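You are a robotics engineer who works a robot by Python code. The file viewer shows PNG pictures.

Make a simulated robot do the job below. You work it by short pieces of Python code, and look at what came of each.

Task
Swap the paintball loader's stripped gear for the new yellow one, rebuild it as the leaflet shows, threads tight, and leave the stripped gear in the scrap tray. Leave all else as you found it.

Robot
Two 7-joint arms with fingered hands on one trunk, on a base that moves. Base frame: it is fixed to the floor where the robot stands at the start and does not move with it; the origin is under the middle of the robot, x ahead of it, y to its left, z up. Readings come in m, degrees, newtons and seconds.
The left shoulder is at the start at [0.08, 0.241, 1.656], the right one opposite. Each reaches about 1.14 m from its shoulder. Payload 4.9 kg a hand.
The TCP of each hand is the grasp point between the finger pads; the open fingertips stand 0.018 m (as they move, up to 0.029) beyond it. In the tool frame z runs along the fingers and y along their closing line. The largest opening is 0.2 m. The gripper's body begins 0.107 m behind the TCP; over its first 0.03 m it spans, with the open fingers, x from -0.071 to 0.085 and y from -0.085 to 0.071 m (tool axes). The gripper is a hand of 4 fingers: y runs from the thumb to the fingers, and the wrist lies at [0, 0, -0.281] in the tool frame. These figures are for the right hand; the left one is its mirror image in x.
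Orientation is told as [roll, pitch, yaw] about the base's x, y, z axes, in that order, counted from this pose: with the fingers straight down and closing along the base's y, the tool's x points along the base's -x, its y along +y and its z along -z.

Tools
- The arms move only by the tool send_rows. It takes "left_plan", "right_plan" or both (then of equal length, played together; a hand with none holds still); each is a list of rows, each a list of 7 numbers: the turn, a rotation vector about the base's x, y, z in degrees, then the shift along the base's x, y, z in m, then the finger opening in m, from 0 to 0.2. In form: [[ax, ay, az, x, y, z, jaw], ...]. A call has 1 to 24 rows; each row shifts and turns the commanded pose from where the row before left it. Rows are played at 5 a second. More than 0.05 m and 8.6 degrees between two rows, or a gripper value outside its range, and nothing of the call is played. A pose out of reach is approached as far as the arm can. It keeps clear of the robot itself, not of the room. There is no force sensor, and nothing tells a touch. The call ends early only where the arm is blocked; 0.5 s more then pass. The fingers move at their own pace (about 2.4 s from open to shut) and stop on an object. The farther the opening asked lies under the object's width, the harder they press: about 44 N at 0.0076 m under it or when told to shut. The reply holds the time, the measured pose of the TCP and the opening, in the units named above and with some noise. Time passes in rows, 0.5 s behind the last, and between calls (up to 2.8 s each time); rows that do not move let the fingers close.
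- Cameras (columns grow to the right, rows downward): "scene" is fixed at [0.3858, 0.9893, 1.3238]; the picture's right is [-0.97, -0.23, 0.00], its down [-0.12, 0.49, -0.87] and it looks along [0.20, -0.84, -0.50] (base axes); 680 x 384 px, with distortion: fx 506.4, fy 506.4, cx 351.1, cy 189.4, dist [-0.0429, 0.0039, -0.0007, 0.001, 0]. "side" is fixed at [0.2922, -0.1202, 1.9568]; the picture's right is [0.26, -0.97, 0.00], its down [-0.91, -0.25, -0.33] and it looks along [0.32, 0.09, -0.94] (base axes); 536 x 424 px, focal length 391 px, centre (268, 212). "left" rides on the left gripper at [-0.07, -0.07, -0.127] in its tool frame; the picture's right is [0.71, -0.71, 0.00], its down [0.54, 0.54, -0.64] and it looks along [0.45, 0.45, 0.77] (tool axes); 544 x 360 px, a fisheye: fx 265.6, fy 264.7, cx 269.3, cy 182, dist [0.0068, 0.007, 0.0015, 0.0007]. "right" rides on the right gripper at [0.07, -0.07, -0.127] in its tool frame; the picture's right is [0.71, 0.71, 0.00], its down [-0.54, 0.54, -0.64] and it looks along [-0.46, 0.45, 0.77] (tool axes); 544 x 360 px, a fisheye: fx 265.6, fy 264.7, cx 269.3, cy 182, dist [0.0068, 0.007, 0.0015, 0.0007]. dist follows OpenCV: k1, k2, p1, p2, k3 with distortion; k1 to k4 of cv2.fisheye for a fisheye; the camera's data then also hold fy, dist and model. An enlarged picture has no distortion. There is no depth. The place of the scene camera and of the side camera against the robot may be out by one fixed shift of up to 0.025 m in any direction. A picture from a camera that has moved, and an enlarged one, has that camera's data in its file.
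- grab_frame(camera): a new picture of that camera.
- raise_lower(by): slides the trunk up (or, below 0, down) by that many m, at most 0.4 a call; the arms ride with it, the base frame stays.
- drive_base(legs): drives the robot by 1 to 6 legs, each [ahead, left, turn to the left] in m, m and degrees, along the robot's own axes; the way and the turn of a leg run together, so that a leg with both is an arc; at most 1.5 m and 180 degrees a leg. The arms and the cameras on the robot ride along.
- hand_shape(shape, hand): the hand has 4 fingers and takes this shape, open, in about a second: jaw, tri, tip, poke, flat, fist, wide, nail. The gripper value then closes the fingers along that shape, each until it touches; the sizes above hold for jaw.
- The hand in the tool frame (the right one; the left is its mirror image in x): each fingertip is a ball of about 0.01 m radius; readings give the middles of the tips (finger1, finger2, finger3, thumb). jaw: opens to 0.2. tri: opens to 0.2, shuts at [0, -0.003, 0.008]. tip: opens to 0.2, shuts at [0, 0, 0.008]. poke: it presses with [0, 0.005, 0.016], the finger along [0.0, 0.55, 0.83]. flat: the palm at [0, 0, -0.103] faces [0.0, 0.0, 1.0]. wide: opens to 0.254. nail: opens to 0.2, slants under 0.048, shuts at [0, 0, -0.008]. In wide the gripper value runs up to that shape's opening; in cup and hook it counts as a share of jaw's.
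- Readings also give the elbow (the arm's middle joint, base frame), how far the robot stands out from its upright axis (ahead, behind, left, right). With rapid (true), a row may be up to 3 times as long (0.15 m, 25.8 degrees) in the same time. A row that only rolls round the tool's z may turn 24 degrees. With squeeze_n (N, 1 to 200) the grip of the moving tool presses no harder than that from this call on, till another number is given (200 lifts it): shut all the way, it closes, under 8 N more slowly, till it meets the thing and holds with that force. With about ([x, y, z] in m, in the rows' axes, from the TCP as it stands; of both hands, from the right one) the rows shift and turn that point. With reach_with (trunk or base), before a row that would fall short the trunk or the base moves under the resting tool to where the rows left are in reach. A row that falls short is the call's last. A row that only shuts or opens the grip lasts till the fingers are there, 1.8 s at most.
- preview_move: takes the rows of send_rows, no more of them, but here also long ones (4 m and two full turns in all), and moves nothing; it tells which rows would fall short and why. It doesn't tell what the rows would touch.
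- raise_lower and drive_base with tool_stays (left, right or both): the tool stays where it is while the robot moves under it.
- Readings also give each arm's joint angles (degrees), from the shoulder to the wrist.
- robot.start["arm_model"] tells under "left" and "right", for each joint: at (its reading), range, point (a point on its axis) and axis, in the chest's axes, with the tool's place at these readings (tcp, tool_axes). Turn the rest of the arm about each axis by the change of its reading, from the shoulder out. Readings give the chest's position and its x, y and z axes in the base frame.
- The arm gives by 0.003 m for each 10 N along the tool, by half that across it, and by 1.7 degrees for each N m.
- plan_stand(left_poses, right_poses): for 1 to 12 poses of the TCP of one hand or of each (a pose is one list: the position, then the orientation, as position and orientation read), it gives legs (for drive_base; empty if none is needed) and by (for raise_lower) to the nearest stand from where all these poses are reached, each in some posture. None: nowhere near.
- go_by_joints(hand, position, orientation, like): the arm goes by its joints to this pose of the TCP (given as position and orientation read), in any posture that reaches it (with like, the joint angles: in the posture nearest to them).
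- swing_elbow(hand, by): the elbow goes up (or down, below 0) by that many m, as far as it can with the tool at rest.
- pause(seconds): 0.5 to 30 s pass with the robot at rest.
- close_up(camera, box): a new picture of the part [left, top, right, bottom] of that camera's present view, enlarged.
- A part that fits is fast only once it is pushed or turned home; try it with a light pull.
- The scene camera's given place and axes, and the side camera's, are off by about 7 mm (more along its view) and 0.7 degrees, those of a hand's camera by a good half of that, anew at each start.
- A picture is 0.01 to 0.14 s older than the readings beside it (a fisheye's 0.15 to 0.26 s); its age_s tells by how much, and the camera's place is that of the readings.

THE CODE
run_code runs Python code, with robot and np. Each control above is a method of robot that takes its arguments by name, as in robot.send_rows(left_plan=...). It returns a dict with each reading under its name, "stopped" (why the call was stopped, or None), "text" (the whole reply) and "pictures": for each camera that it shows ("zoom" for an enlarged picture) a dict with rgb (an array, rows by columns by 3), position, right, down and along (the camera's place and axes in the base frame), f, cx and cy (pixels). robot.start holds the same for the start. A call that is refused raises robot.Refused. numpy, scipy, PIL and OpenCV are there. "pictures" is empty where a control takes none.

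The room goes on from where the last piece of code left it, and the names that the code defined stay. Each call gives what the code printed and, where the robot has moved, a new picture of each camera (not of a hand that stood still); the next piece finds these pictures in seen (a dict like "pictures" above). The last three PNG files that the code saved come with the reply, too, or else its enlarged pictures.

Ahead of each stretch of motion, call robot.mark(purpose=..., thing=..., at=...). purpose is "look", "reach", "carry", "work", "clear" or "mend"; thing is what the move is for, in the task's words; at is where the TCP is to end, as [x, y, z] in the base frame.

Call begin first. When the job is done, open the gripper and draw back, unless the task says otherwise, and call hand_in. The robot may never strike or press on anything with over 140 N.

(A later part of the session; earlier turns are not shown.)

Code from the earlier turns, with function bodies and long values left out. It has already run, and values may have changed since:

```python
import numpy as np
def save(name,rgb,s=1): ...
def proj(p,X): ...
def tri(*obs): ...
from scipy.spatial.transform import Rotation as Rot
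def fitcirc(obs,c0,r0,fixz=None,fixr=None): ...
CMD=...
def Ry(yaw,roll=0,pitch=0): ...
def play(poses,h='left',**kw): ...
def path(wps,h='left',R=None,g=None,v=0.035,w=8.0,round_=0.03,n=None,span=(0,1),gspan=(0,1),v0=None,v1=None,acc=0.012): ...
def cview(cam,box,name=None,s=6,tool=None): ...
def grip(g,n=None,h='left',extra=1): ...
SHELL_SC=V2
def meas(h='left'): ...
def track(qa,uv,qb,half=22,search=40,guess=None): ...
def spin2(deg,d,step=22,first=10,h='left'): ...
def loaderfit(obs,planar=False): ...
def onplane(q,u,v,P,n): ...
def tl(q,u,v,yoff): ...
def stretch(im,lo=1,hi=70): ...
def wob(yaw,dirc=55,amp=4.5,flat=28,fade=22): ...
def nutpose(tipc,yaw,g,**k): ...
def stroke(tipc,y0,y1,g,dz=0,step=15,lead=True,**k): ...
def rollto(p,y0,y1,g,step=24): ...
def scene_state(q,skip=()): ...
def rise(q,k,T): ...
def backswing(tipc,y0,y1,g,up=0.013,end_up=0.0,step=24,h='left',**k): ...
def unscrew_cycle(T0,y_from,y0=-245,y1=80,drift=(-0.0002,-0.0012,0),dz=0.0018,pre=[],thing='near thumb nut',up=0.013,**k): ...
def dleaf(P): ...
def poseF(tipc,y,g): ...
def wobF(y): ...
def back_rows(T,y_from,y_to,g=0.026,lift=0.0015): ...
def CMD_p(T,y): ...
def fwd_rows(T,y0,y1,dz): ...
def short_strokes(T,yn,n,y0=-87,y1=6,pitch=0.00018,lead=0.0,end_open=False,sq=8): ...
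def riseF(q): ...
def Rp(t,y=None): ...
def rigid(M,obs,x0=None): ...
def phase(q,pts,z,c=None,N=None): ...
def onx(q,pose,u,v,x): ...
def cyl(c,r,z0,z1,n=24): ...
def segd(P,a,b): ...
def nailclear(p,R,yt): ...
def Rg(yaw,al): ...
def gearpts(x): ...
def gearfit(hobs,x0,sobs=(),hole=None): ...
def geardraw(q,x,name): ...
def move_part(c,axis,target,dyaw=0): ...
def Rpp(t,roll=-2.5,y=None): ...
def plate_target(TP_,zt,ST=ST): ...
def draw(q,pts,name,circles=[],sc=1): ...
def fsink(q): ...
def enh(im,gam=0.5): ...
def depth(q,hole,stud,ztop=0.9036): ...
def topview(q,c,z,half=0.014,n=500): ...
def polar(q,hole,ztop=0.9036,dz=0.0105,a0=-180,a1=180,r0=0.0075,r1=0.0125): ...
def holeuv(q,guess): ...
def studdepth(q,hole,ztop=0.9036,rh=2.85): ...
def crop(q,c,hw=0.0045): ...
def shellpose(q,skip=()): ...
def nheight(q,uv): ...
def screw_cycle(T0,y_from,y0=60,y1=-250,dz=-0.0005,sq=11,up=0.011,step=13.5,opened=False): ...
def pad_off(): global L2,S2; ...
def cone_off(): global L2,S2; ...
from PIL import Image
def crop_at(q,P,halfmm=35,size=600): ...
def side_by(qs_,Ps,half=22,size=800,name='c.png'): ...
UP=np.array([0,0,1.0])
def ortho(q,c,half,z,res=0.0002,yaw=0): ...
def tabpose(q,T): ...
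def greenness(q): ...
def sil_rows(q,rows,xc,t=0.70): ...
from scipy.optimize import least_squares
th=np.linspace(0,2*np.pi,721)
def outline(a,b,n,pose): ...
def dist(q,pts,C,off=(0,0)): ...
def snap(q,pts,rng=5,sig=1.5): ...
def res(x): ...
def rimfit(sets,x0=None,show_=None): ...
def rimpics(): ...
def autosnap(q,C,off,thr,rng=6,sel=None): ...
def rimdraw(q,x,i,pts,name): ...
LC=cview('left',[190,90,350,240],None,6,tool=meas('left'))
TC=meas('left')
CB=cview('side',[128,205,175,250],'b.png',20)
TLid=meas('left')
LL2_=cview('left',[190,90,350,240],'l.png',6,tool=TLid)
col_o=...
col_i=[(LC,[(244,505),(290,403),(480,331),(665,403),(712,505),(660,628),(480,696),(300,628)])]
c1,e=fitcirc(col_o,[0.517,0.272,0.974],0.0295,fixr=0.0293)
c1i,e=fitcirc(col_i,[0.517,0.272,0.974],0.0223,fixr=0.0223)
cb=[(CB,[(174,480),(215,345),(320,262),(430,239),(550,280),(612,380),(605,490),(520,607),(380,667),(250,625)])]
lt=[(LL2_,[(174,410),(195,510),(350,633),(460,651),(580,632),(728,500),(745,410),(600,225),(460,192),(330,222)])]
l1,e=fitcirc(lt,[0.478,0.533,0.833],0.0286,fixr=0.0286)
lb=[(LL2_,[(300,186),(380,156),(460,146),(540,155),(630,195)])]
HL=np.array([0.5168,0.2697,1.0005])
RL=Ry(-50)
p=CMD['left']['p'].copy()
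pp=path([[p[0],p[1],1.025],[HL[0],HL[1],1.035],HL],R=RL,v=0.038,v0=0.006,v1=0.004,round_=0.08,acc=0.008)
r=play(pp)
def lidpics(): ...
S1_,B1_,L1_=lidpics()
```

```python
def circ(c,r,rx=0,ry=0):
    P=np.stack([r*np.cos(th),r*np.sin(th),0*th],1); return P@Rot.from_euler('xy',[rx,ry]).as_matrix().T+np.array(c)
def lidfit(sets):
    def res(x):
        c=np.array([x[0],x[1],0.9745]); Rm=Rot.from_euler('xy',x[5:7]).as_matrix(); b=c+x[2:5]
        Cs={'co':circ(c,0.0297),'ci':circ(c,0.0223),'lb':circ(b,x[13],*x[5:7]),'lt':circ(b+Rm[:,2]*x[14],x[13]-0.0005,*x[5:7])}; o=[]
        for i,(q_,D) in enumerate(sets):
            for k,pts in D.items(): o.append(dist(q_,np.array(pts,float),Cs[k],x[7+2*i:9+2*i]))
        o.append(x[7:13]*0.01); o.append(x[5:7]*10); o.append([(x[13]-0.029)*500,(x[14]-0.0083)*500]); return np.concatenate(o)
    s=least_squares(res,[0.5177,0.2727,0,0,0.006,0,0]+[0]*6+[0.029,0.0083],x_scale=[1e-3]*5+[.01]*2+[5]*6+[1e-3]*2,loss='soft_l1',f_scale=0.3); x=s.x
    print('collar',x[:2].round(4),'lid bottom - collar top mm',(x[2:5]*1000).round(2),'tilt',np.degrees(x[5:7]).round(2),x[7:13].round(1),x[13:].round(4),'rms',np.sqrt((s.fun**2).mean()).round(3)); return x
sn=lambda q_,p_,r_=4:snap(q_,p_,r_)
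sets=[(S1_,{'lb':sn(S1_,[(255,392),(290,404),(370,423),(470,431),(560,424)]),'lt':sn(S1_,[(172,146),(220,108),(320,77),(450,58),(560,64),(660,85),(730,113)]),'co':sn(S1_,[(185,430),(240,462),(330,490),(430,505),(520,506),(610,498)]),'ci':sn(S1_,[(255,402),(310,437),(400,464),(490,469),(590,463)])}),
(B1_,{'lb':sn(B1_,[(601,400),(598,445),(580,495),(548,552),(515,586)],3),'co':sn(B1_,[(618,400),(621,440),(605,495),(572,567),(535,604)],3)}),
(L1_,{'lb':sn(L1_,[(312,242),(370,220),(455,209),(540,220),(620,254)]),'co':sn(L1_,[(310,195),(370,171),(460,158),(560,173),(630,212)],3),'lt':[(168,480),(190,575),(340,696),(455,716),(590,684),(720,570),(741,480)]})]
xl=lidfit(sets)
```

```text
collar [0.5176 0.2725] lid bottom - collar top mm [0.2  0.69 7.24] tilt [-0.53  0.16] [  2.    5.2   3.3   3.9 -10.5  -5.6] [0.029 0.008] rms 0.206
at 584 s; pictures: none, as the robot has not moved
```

```python
p=CMD['left']['p'].copy(); d=np.array([0.0002,-0.0011,0])
r=play([(p+d*0.7-UP*0.002,RL,0),(p+d-UP*0.0038,RL,0)])
S2_,B2_,L2_=lidpics()
def follow(sets,qs_new,shift):
    out=[]
    for (q_,D),qn_,sh in zip(sets,qs_new,shift):
        out.append((qn_,{k:snap(qn_,np.array(v,float)+sh.get(k,(0,0)),5) for k,v in D.items()}))
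    return out
def predict(sets,qs_new,x,dz):
    # move each point by the picture shift of its circle's middle
    c=np.array([x[0],x[1],0.9745]); sh=[]
    for (q_,D),qn_ in zip(sets,qs_new):
        s_={}
        for k in D:
            P=c if k[0]=='c' else c+x[2:5]; s_[k]=proj(qn_,P+(0 if k[0]=='c' else np.array(dz)))-proj(q_,P)
        sh.append(s_)
    return sh
sh=predict(sets,[S2_,B2_,L2_],xl,d-UP*0.0038); sh[2]['lb']=sh[2]['lt']=(0,0)
print(sh)
sets2=follow(sets,[S2_,B2_,L2_],sh); xl2=lidfit(sets2)
```

```text
t 584.4 stop None pos [0.5159, 0.2725, 0.9948] ori [-0.5, 0.1, -50.0] open 0.0518 | cmd [0.517  0.2686 0.9967] [  0.   0. -50.] d(mm) [-1.1  3.9 -1.9]
[{'lb': array([-1.0423, 34.2084]), 'lt': array([-1.0423, 34.2084]), 'co': array([0., 0.]), 'ci': array([0., 0.])}, {'lb': array([16.6991,  9.3301]), 'co': array([0., 0.])}, {'lb': (0, 0), 'co': array([-2.4641, 19.3191]), 'lt': (0, 0)}]
collar [0.5184 0.2719] lid bottom - collar top mm [0.03 0.14 4.32] tilt [-0.72 -0.34] [ 8.2 10.5 -0.8  7.   0.5 -1.2] [0.0292 0.0078] rms 0.333
at 584 s; pictures: scene, left, side, a.png, b.png, l.png
```

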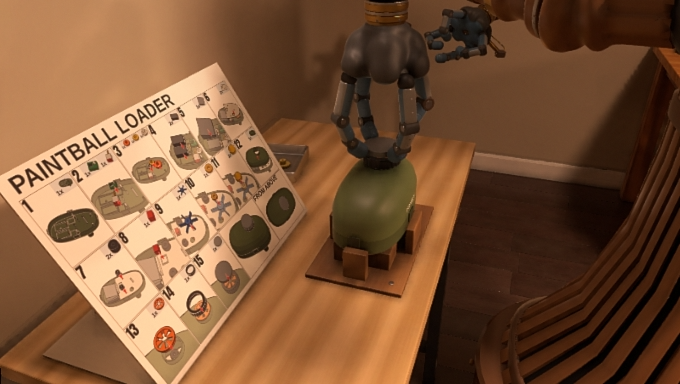

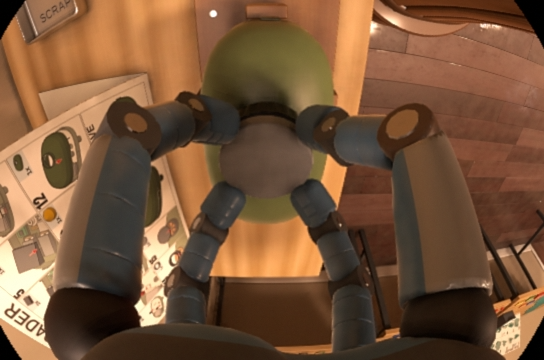

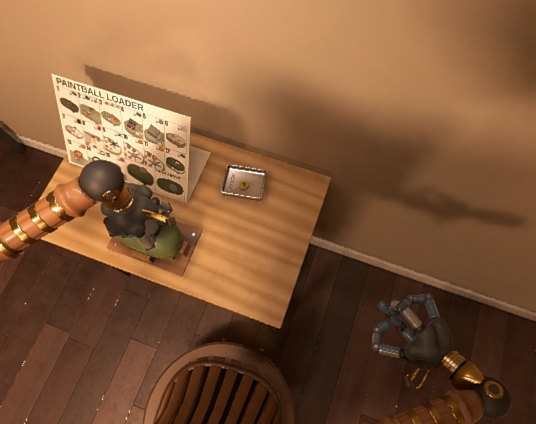

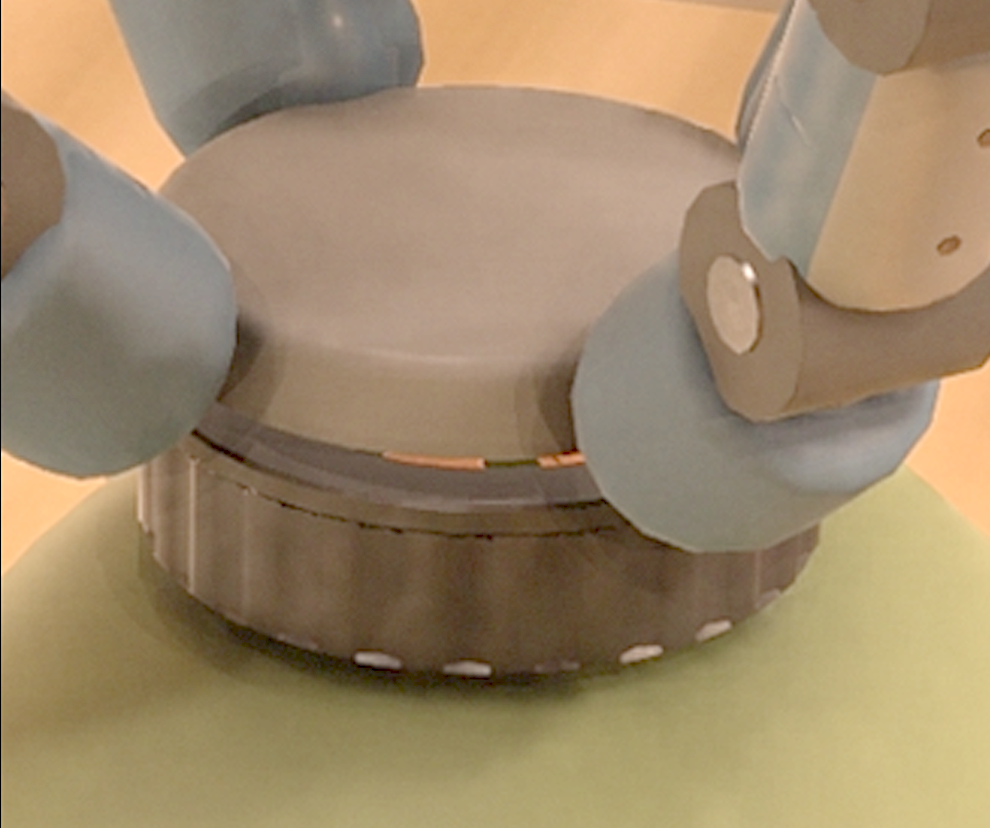

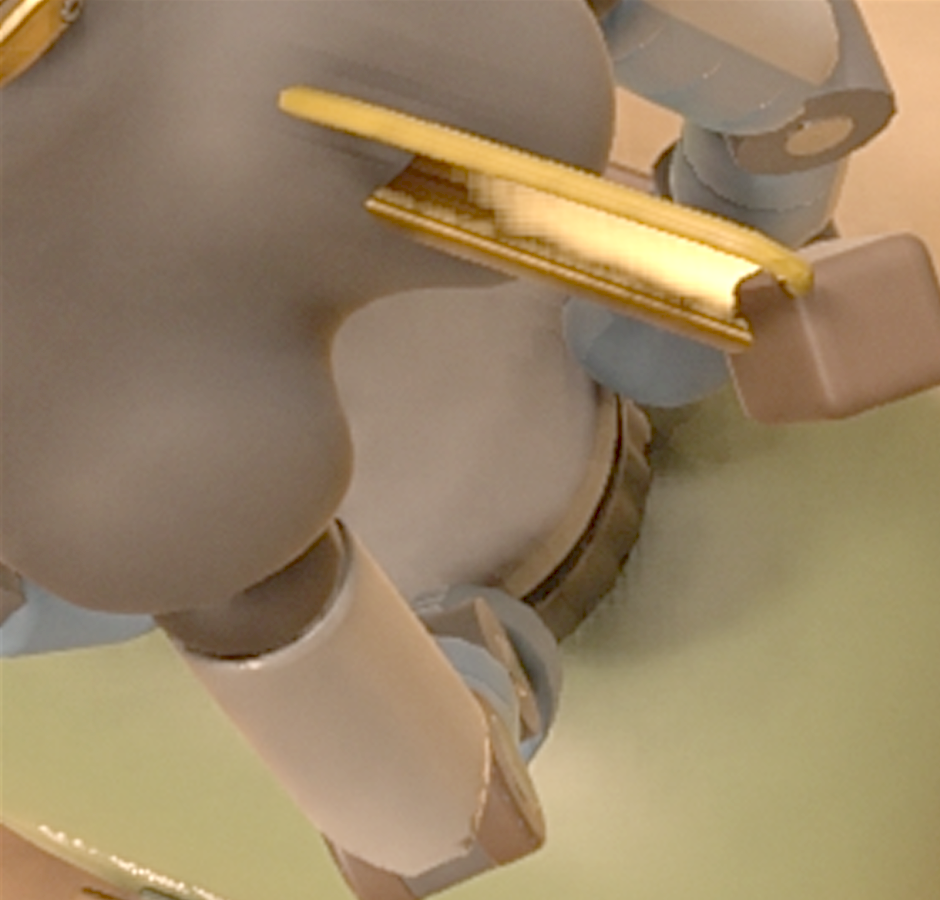

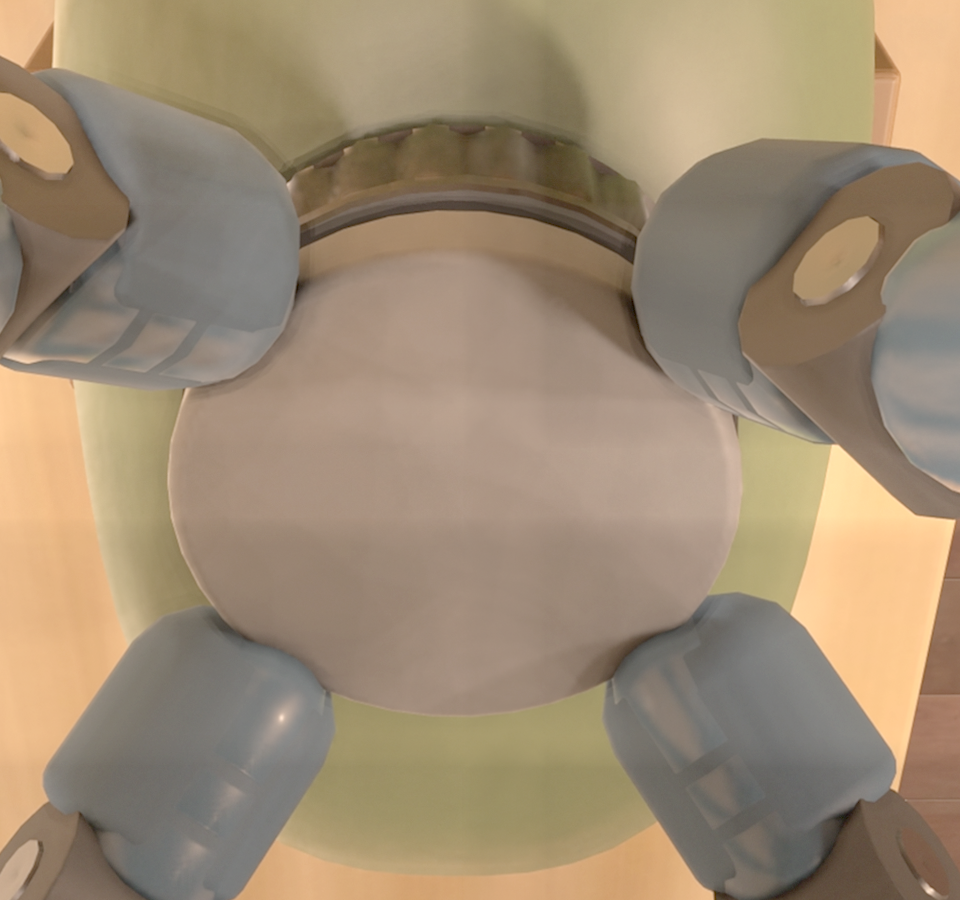

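```python
sets2=[(S2_,{'lb':sn(S2_,[(240,414),(290,434),(370,452),(470,460),(560,453)]),'lt':sn(S2_,[(170,175),(220,135),(320,103),(450,85),(560,91),(660,114),(730,143)]),'co':sn(S2_,[(200,440),(240,462),(330,490),(430,505),(520,506),(590,501)],3)}),
(B2_,{'lb':sn(B2_,[(616,405),(614,450),(596,503),(564,560),(530,594)],2),'co':sn(B2_,[(619,405),(621,440),(605,495),(572,567),(540,599)],2)}),
(L2_,{'lb':sn(L2_,[(312,242),(370,220),(455,210),(540,220),(620,254)],3),'co':sn(L2_,[(310,224),(370,201),(460,190),(560,204),(625,238)],2),'lt':[(168,480),(190,575),(340,696),(455,716),(590,684),(720,570),(741,480)]})]
xl2=lidfit(sets2)
a=Image.fromarray(enh(L1_['rgb'])).crop((280,80,660,290)).resize((1140,630),Image.LANCZOS); b=Image.fromarray(enh(L2_['rgb'])).crop((280,80,660,290)).resize((1140,630),Image.LANCZOS)
im=Image.new('RGB',(1140,1260)); im.paste(a,(0,0)); im.paste(b,(0,630)); im.save('c.png')
print('finger shift in side',track(B1_,(805,124),B2_,half=40,search=40)[1:],'scene',track(S1_,(735,272),S2_,half=50,search=50)[1:])
u1,_=tri((S1_,735,272),(B1_,470,630)) if False else (None,None)
J=np.array([(proj(q_,np.array([0.5176,0.2725,0.99])+e*0.001)-proj(q_,np.array([0.5176,0.2725,0.99]))) for q_ in(S1_,B1_) for e in np.eye(3)]).reshape(2,3,2).transpose(0,2,1).reshape(4,3)
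m=np.r_[track(S1_,(735,272),S2_,half=50,search=50)[1],track(B1_,(805,124),B2_,half=40,search=40)[1]]
print(np.linalg.lstsq(J,m,rcond=None)[:2])
```

```text
collar [0.5175 0.2721] lid bottom - collar top mm [ 0.24 -0.67  4.06] tilt [-0.66  0.26] [-3.6  6.8  0.6  2.  -6.   6.6] [0.029  0.0078] rms 0.201
finger shift in side (array([16.7355,  9.6916], dtype=float32), 0.8) scene (array([-1.9917, 30.9323], dtype=float32), 0.93)
(array([ 0.2442, -1.1814, -3.4924]), array([1.6874]))
at 584 s; pictures: c.png
```

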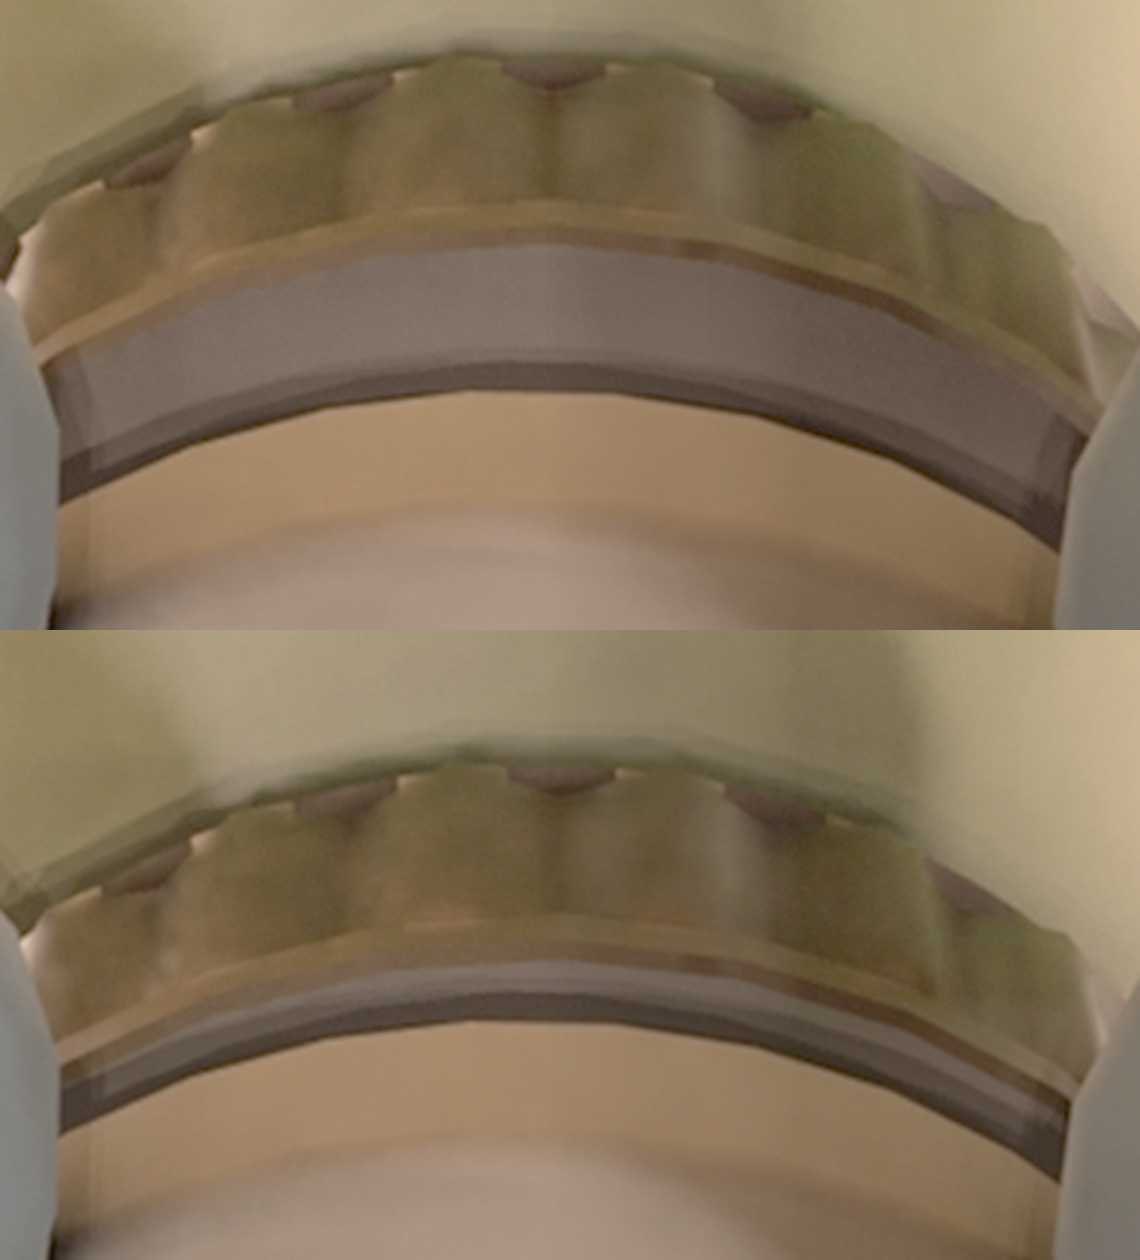

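```python
p=CMD['left']['p'].copy(); d=np.array([-0.0001,0.0003,0])
robot.mark(purpose='work',thing='lid',at=[float(p[0]),float(p[1]),0.989])
r=play([(p+d-UP*0.002,RL,0),(p+d-UP*0.0037,RL,0),(p+d-UP*0.005,RL,0)])
print(r['left_fingertips'])
S3_,B3_,L3_=lidpics()
side_by([SHELL_SC,S3_],[[0.5175,0.2725,0.975]]*2,40,800,'b.png')
```

```text
t 585.2 stop None pos [0.516, 0.2739, 0.9913] ori [-0.5, -0.1, -49.9] open 0.0524 | cmd [0.5169 0.2689 0.9917] [  0.   0. -50.] d(mm) [-0.9  5.  -0.4]
[[-0.0372, 0.0001, 0.0071], [-0.0002, 0.037, 0.0081], [0.0342, -0.0006, 0.0085], [0.0002, -0.0339, 0.0083]]
at 585 s; pictures: scene, side, a.png, l.png, b.png
```

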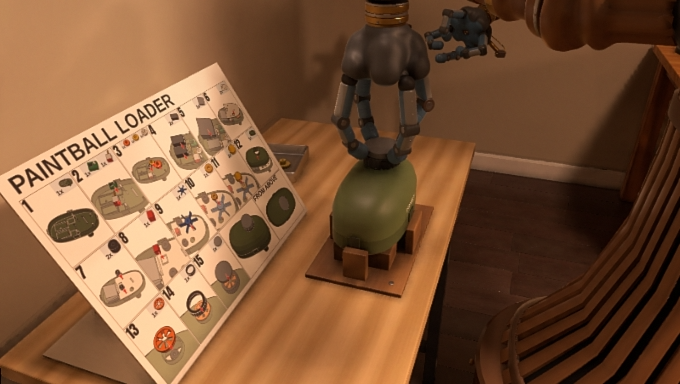

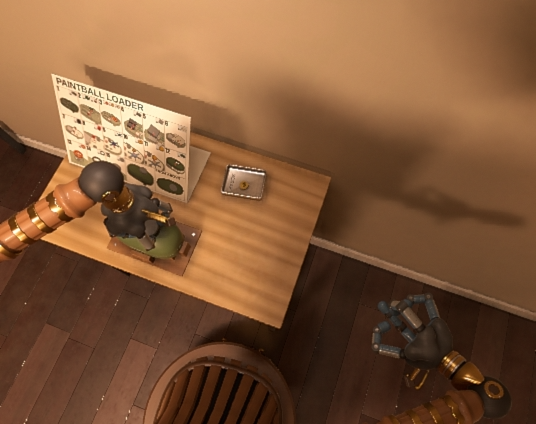

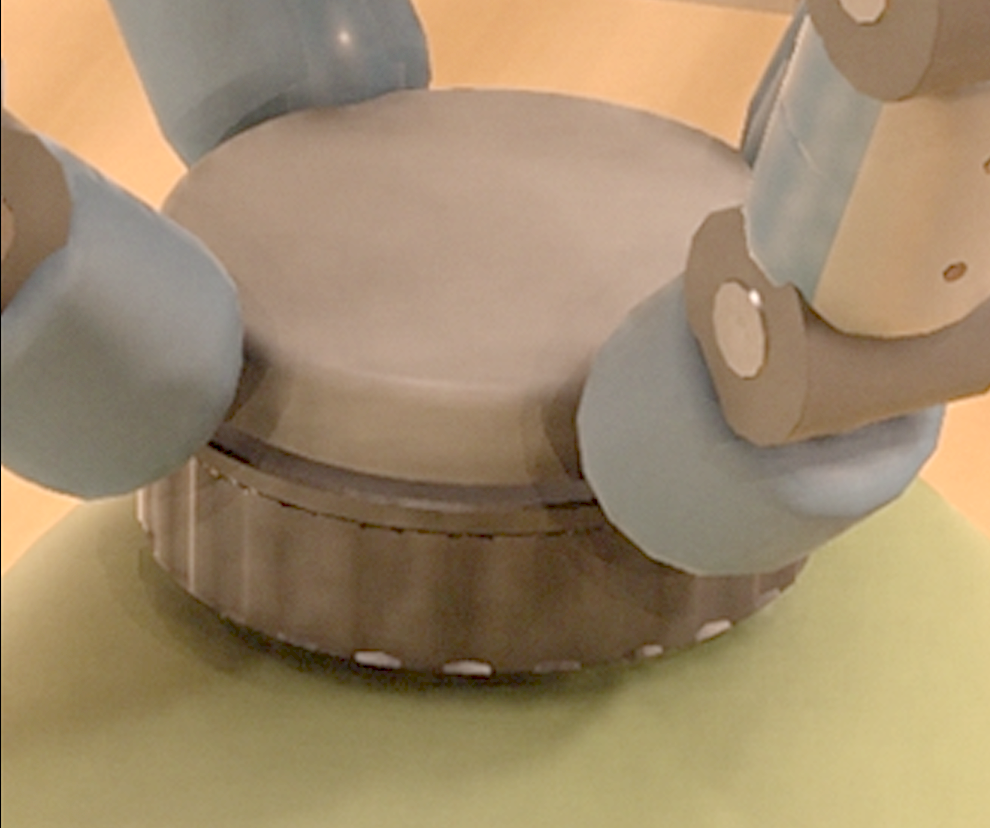

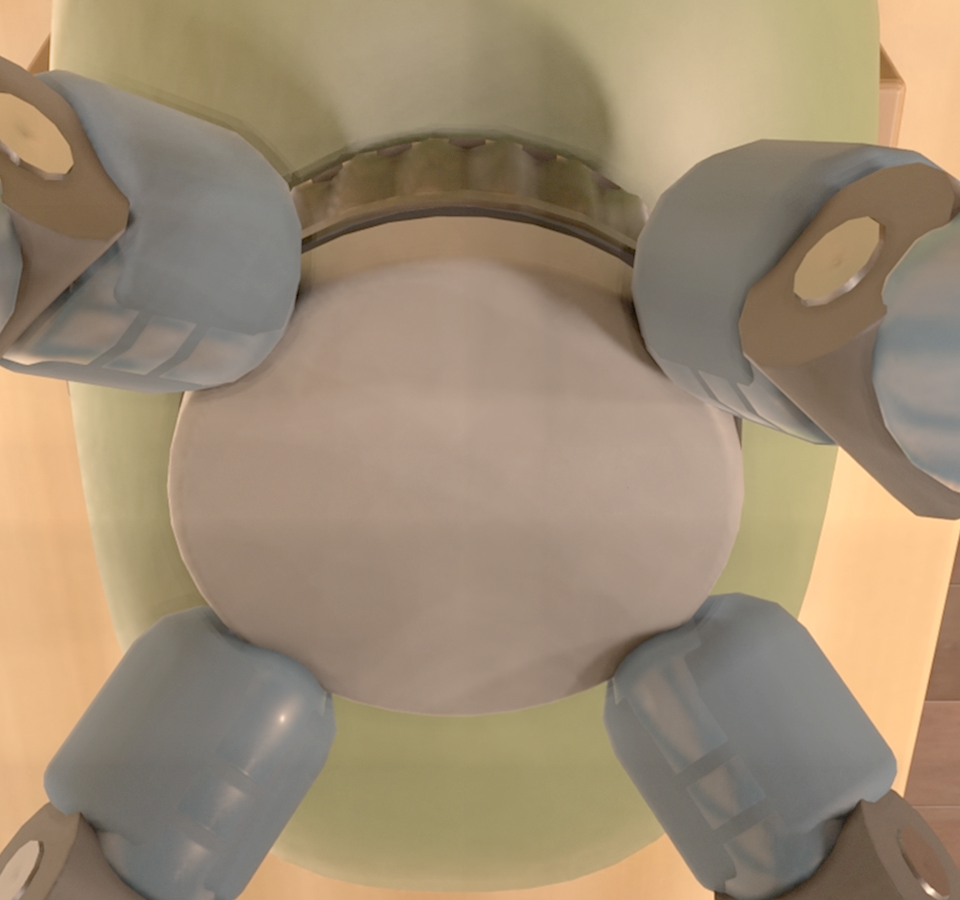

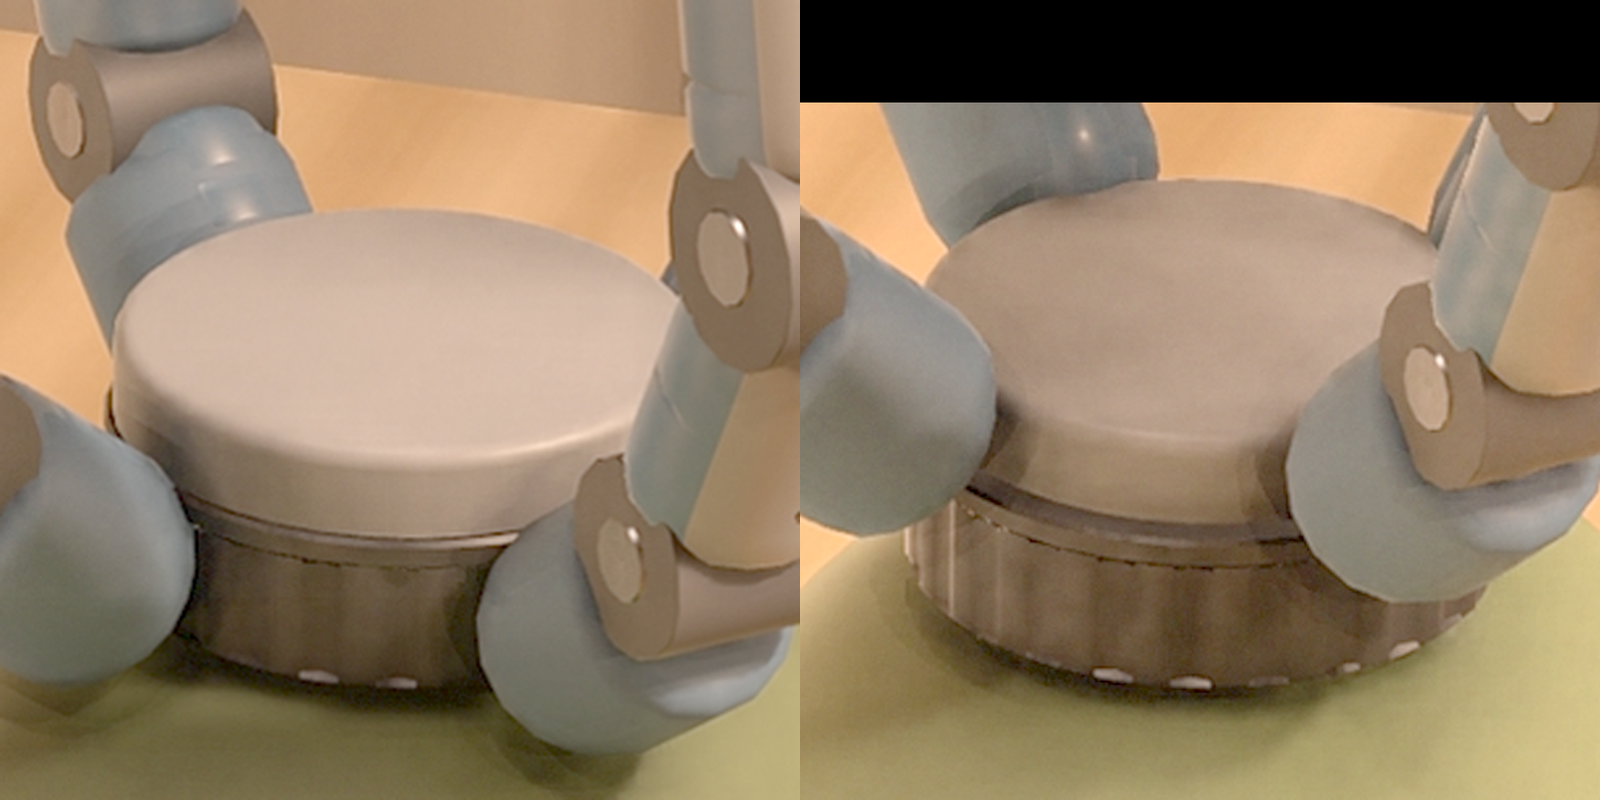

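```python
sets3=[(S3_,{'lb':sn(S3_,[(250,436),(290,455),(370,475),(470,485),(560,479)]),'lt':sn(S3_,[(172,190),(225,142),(320,107),(450,88),(560,94),(660,117),(735,150)]),'co':sn(S3_,[(215,449),(240,462),(330,490),(430,505),(520,506),(590,501)],3)}),
(L3_,{'lb':sn(L3_,[(312,248),(370,227),(455,216),(540,226),(620,259)],3),'co':sn(L3_,[(310,240),(370,216),(460,206),(560,220),(625,251)],2),'lt':[(168,480),(190,575),(340,696),(455,716),(590,684),(720,570),(743,480)]})]
xl3=lidfit(sets3)
a=Image.fromarray(enh(L3_['rgb'])).crop((280,80,660,290)).resize((1140,630),Image.LANCZOS); a.save('c.png'); save('b.png',enh(B3_['rgb']))
J=np.array([(proj(q_,np.array([0.5176,0.2725,0.99])+e*0.001)-proj(q_,np.array([0.5176,0.2725,0.99]))) for q_ in(S1_,B1_) for e in np.eye(3)]).reshape(2,3,2).transpose(0,2,1).reshape(4,3)
m=np.r_[track(S2_,(733,303),S3_,half=50,search=50)[1],track(B2_,(821,134),B3_,half=40,search=40)[1]]
print(m,np.linalg.lstsq(J,m,rcond=None)[:2])
```

```text
collar [0.5173 0.2741] lid bottom - collar top mm [ 0.04 -1.56  2.43] tilt [-2.54 -0.09] [ -2.   -3.  -10.5   0.3  -0.    0. ] [0.0288 0.008 ] rms 0.153
[ 6.5296 26.1268  0.3214  9.2999] (array([-0.6986,  0.386 , -2.2149]), array([0.0006]))
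at 585 s; pictures: c.png, b.png
```

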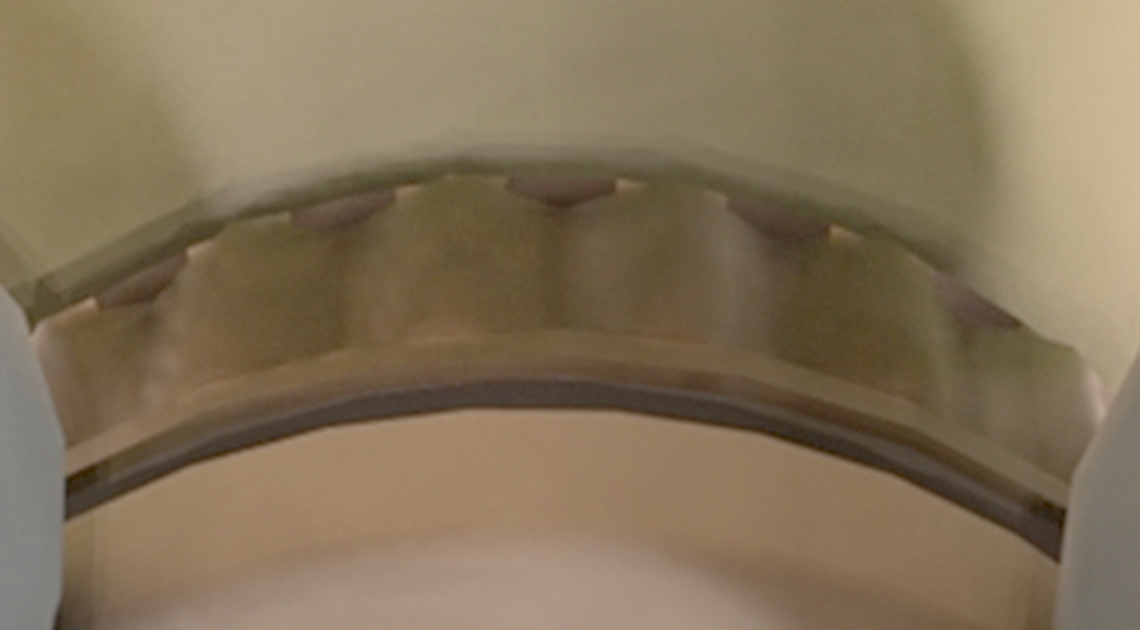

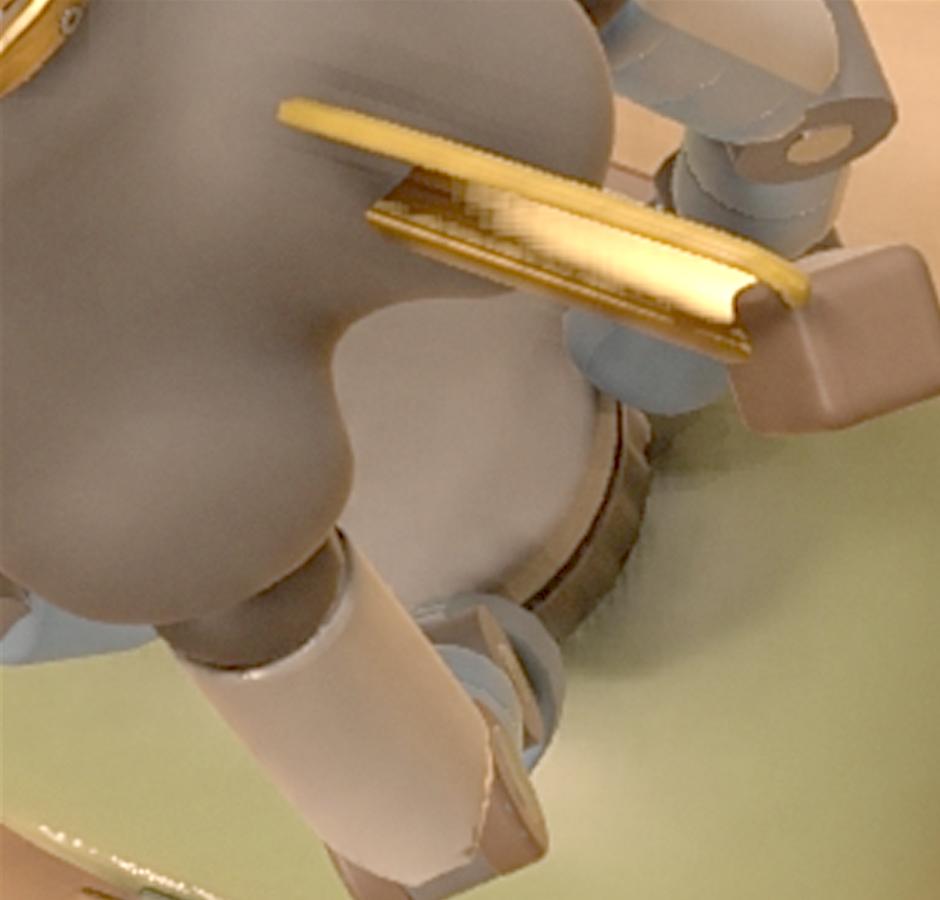

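```python
p=CMD['left']['p'].copy(); d=np.array([0.0003,0.0016,0])
r=play([(p+d*0.4+UP*0.0012,RL,0),(p+d+UP*0.0012,RL,0),(p+d,RL,0),(p+d-UP*0.0012,RL,0)])
print(r['left_fingertips'])
S4_,B4_,L4_=lidpics()
side_by([SHELL_SC,S4_],[[0.5175,0.2725,0.975]]*2,40,800,'b.png')
```

```text
t 586.3 stop None pos [0.5163, 0.2736, 0.9903] ori [-0.3, -0.3, -50.1] open 0.0528 | cmd [0.5172 0.2705 0.9905] [  0.   0. -50.] d(mm) [-0.9  3.1 -0.2]
[[-0.0372, 0.0001, 0.0071], [-0.0002, 0.037, 0.0081], [0.0342, -0.0006, 0.0085], [0.0002, -0.0339, 0.0083]]
at 586 s; pictures: scene, side, a.png, l.png, b.png
```

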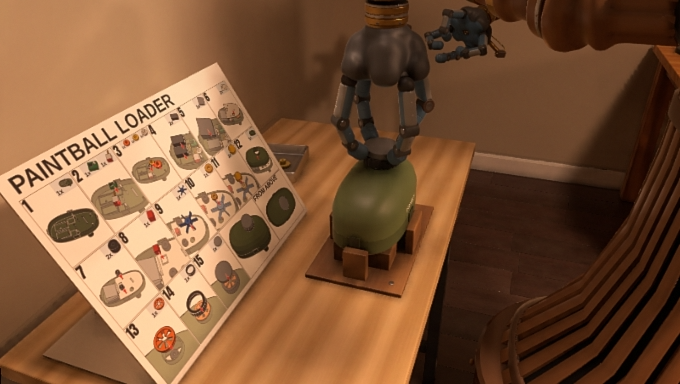

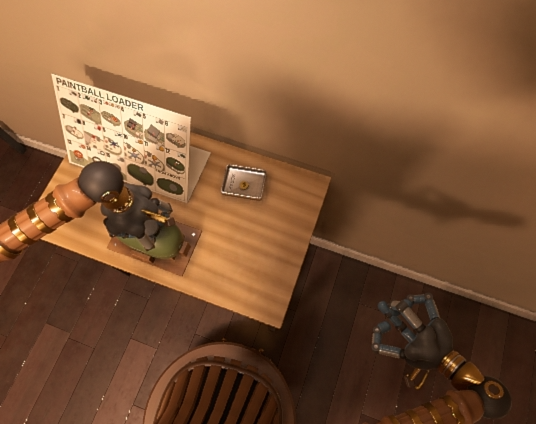

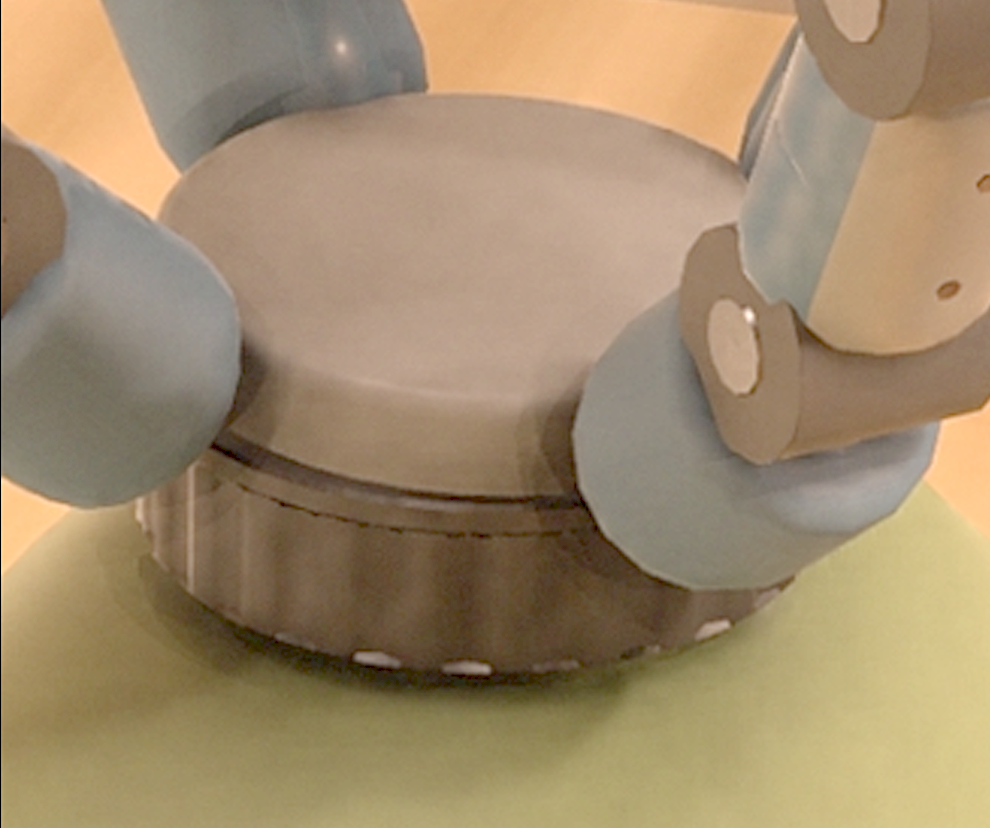

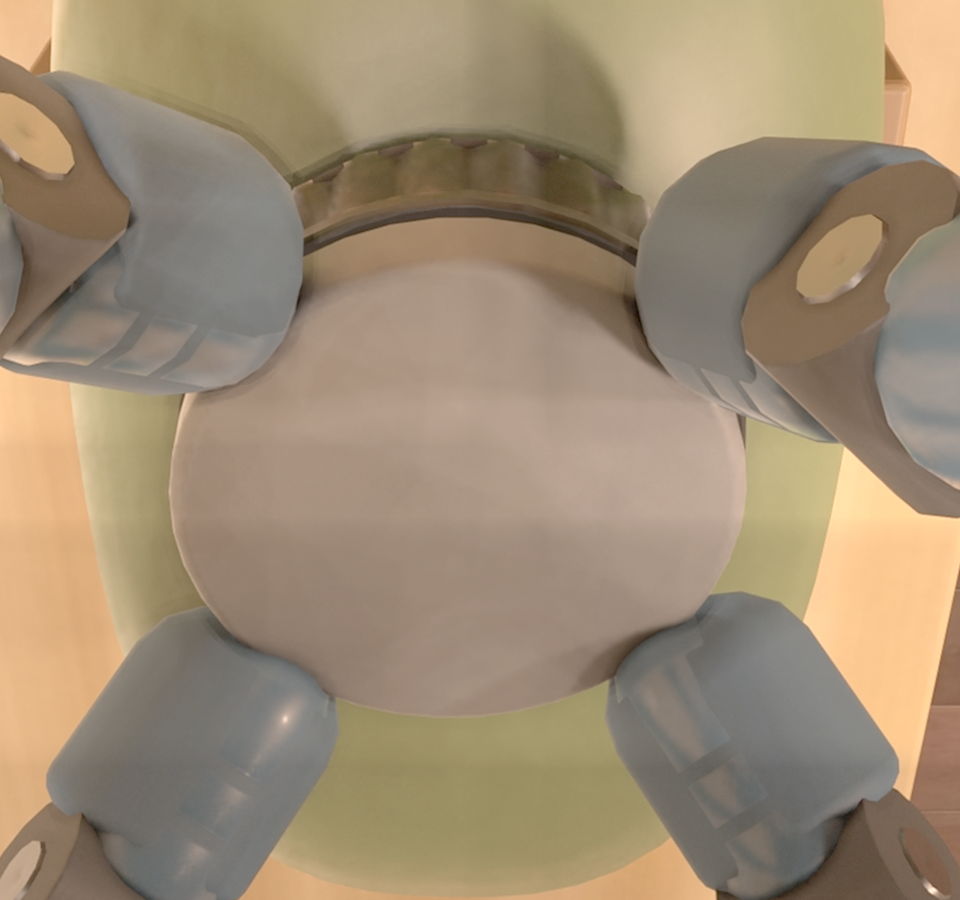

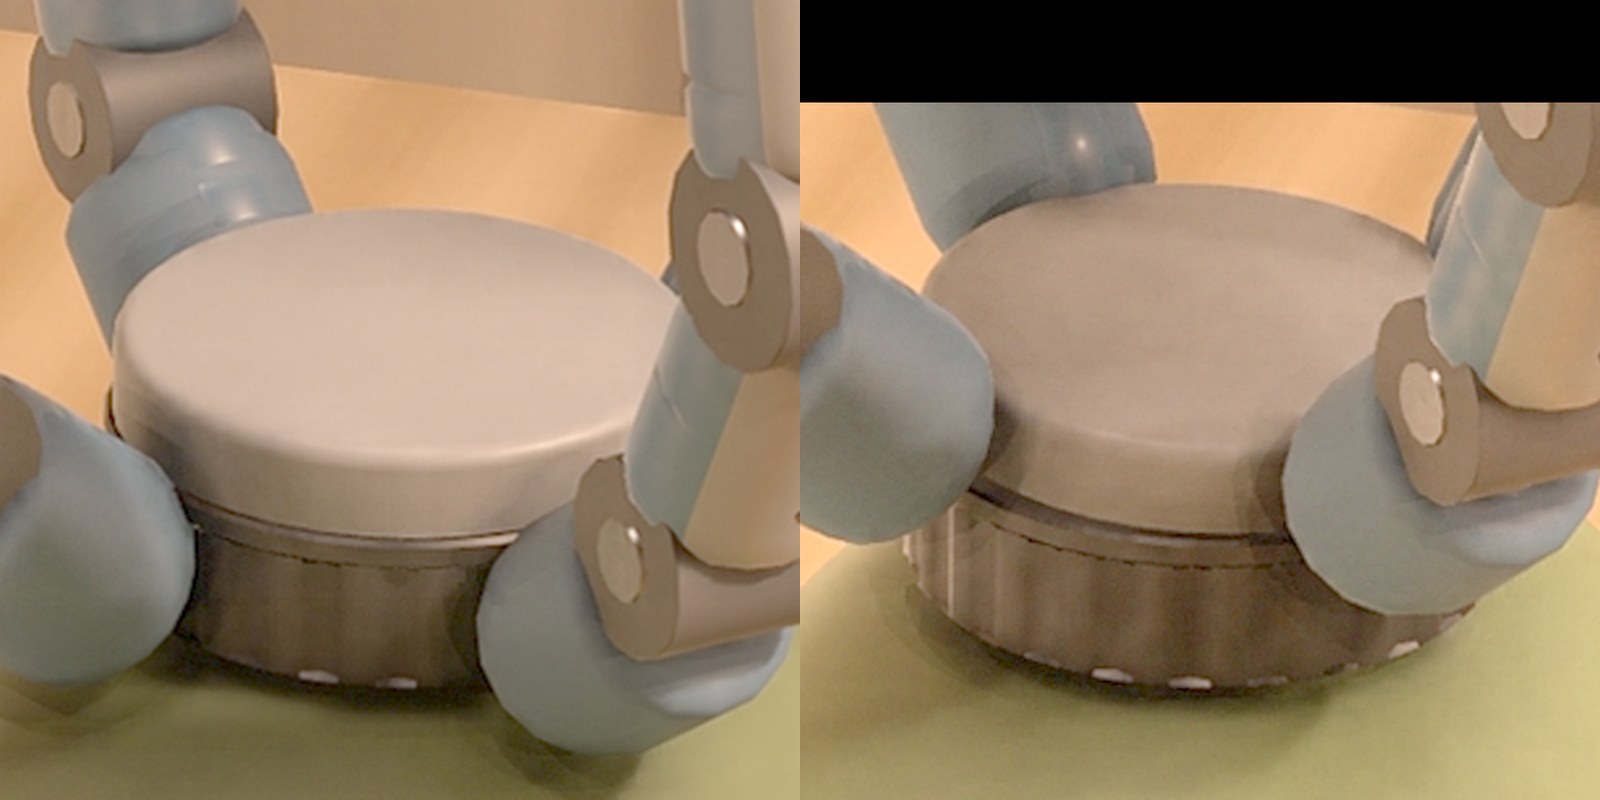

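```python
sets4=[(S4_,{'lb':sn(S4_,[(250,446),(290,464),(370,486),(470,497),(560,495)]),'lt':sn(S4_,[(168,200),(225,143),(320,110),(450,94),(560,102),(660,128),(735,166)]),'co':sn(S4_,[(222,453),(240,462),(330,490),(430,505),(520,506),(575,503)],2)}),
(L4_,{'lb':sn(L4_,[(312,249),(370,228),(455,217),(540,226),(620,258)],3),'co':sn(L4_,[(310,240),(370,216),(460,205),(560,219),(625,249)],2),'lt':[(170,480),(192,575),(345,698),(455,717),(590,686),(722,570),(746,480)]})]
xl4=lidfit(sets4)
save('b.png',enh(B4_['rgb']))
RQ=cview('right',[0,0,544,360],'c.png',2,tool=meas('right'))
m=np.r_[track(S3_,(739,329),S4_,half=50,search=50)[1],track(B3_,(821,143),B4_,half=40,search=40)[1]]
print(m,np.linalg.lstsq(J,m,rcond=None)[:2])
```

```text
collar [0.5179 0.2736] lid bottom - collar top mm [ 0.06 -1.01  1.71] tilt [-2.84 -1.89] [ 2.1 -0.9 -6.  -4.2 -0.  -0. ] [0.0288 0.0081] rms 0.147
[-5.3826 17.4999 -2.7693  0.1238] (array([ 0.2461,  0.8759, -1.2882]), array([0.3469]))
at 586 s; pictures: b.png, c.png
```

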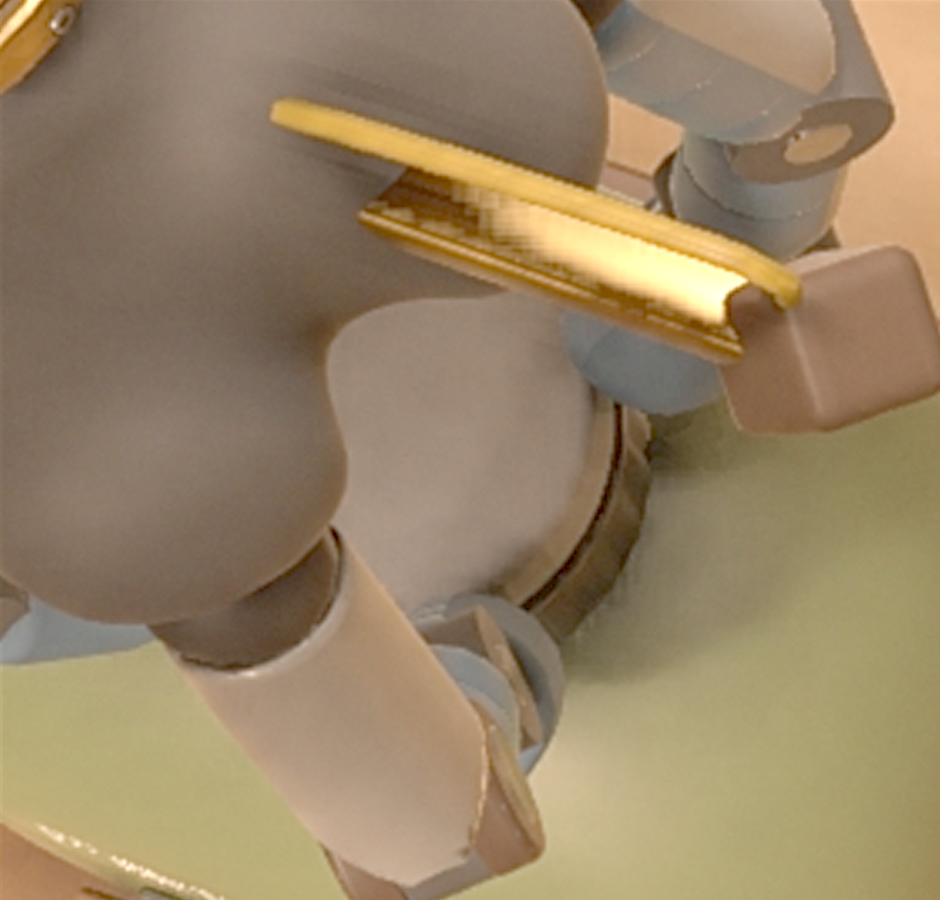

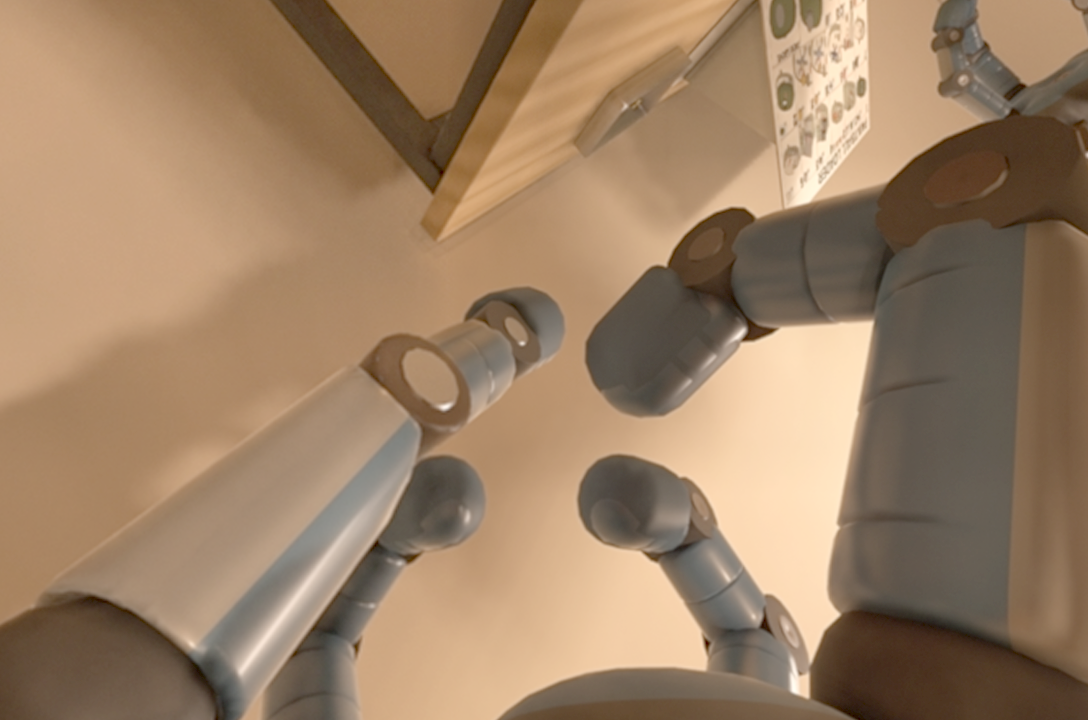

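```python
p=CMD['left']['p'].copy(); d=np.array([-0.0007,0.0016,0])
r=play([(p+d*0.2+UP*0.002,RL,0),(p+d*0.7+UP*0.0025,RL,0),(p+d+UP*0.002,RL,0),(p+d,RL,0),(p+d-UP*0.0015,RL,0)])
print(r['left_fingertips'])
S5_,B5_,L5_=lidpics()
side_by([SHELL_SC,S5_],[[0.5175,0.2725,0.975]]*2,40,800,'b.png')
```

```text
t 587.7 stop None pos [0.516, 0.2752, 0.9898] ori [-0.2, 0.2, -50.1] open 0.0525 | cmd [0.5165 0.2721 0.989 ] [  0.   0. -50.] d(mm) [-0.5  3.1  0.8]
[[-0.0376, 0.0005, 0.0082], [-0.0002, 0.037, 0.0081], [0.034, 0.0008, 0.0067], [0.0002, -0.0339, 0.0083]]
at 588 s; pictures: scene, side, a.png, l.png, b.png
```

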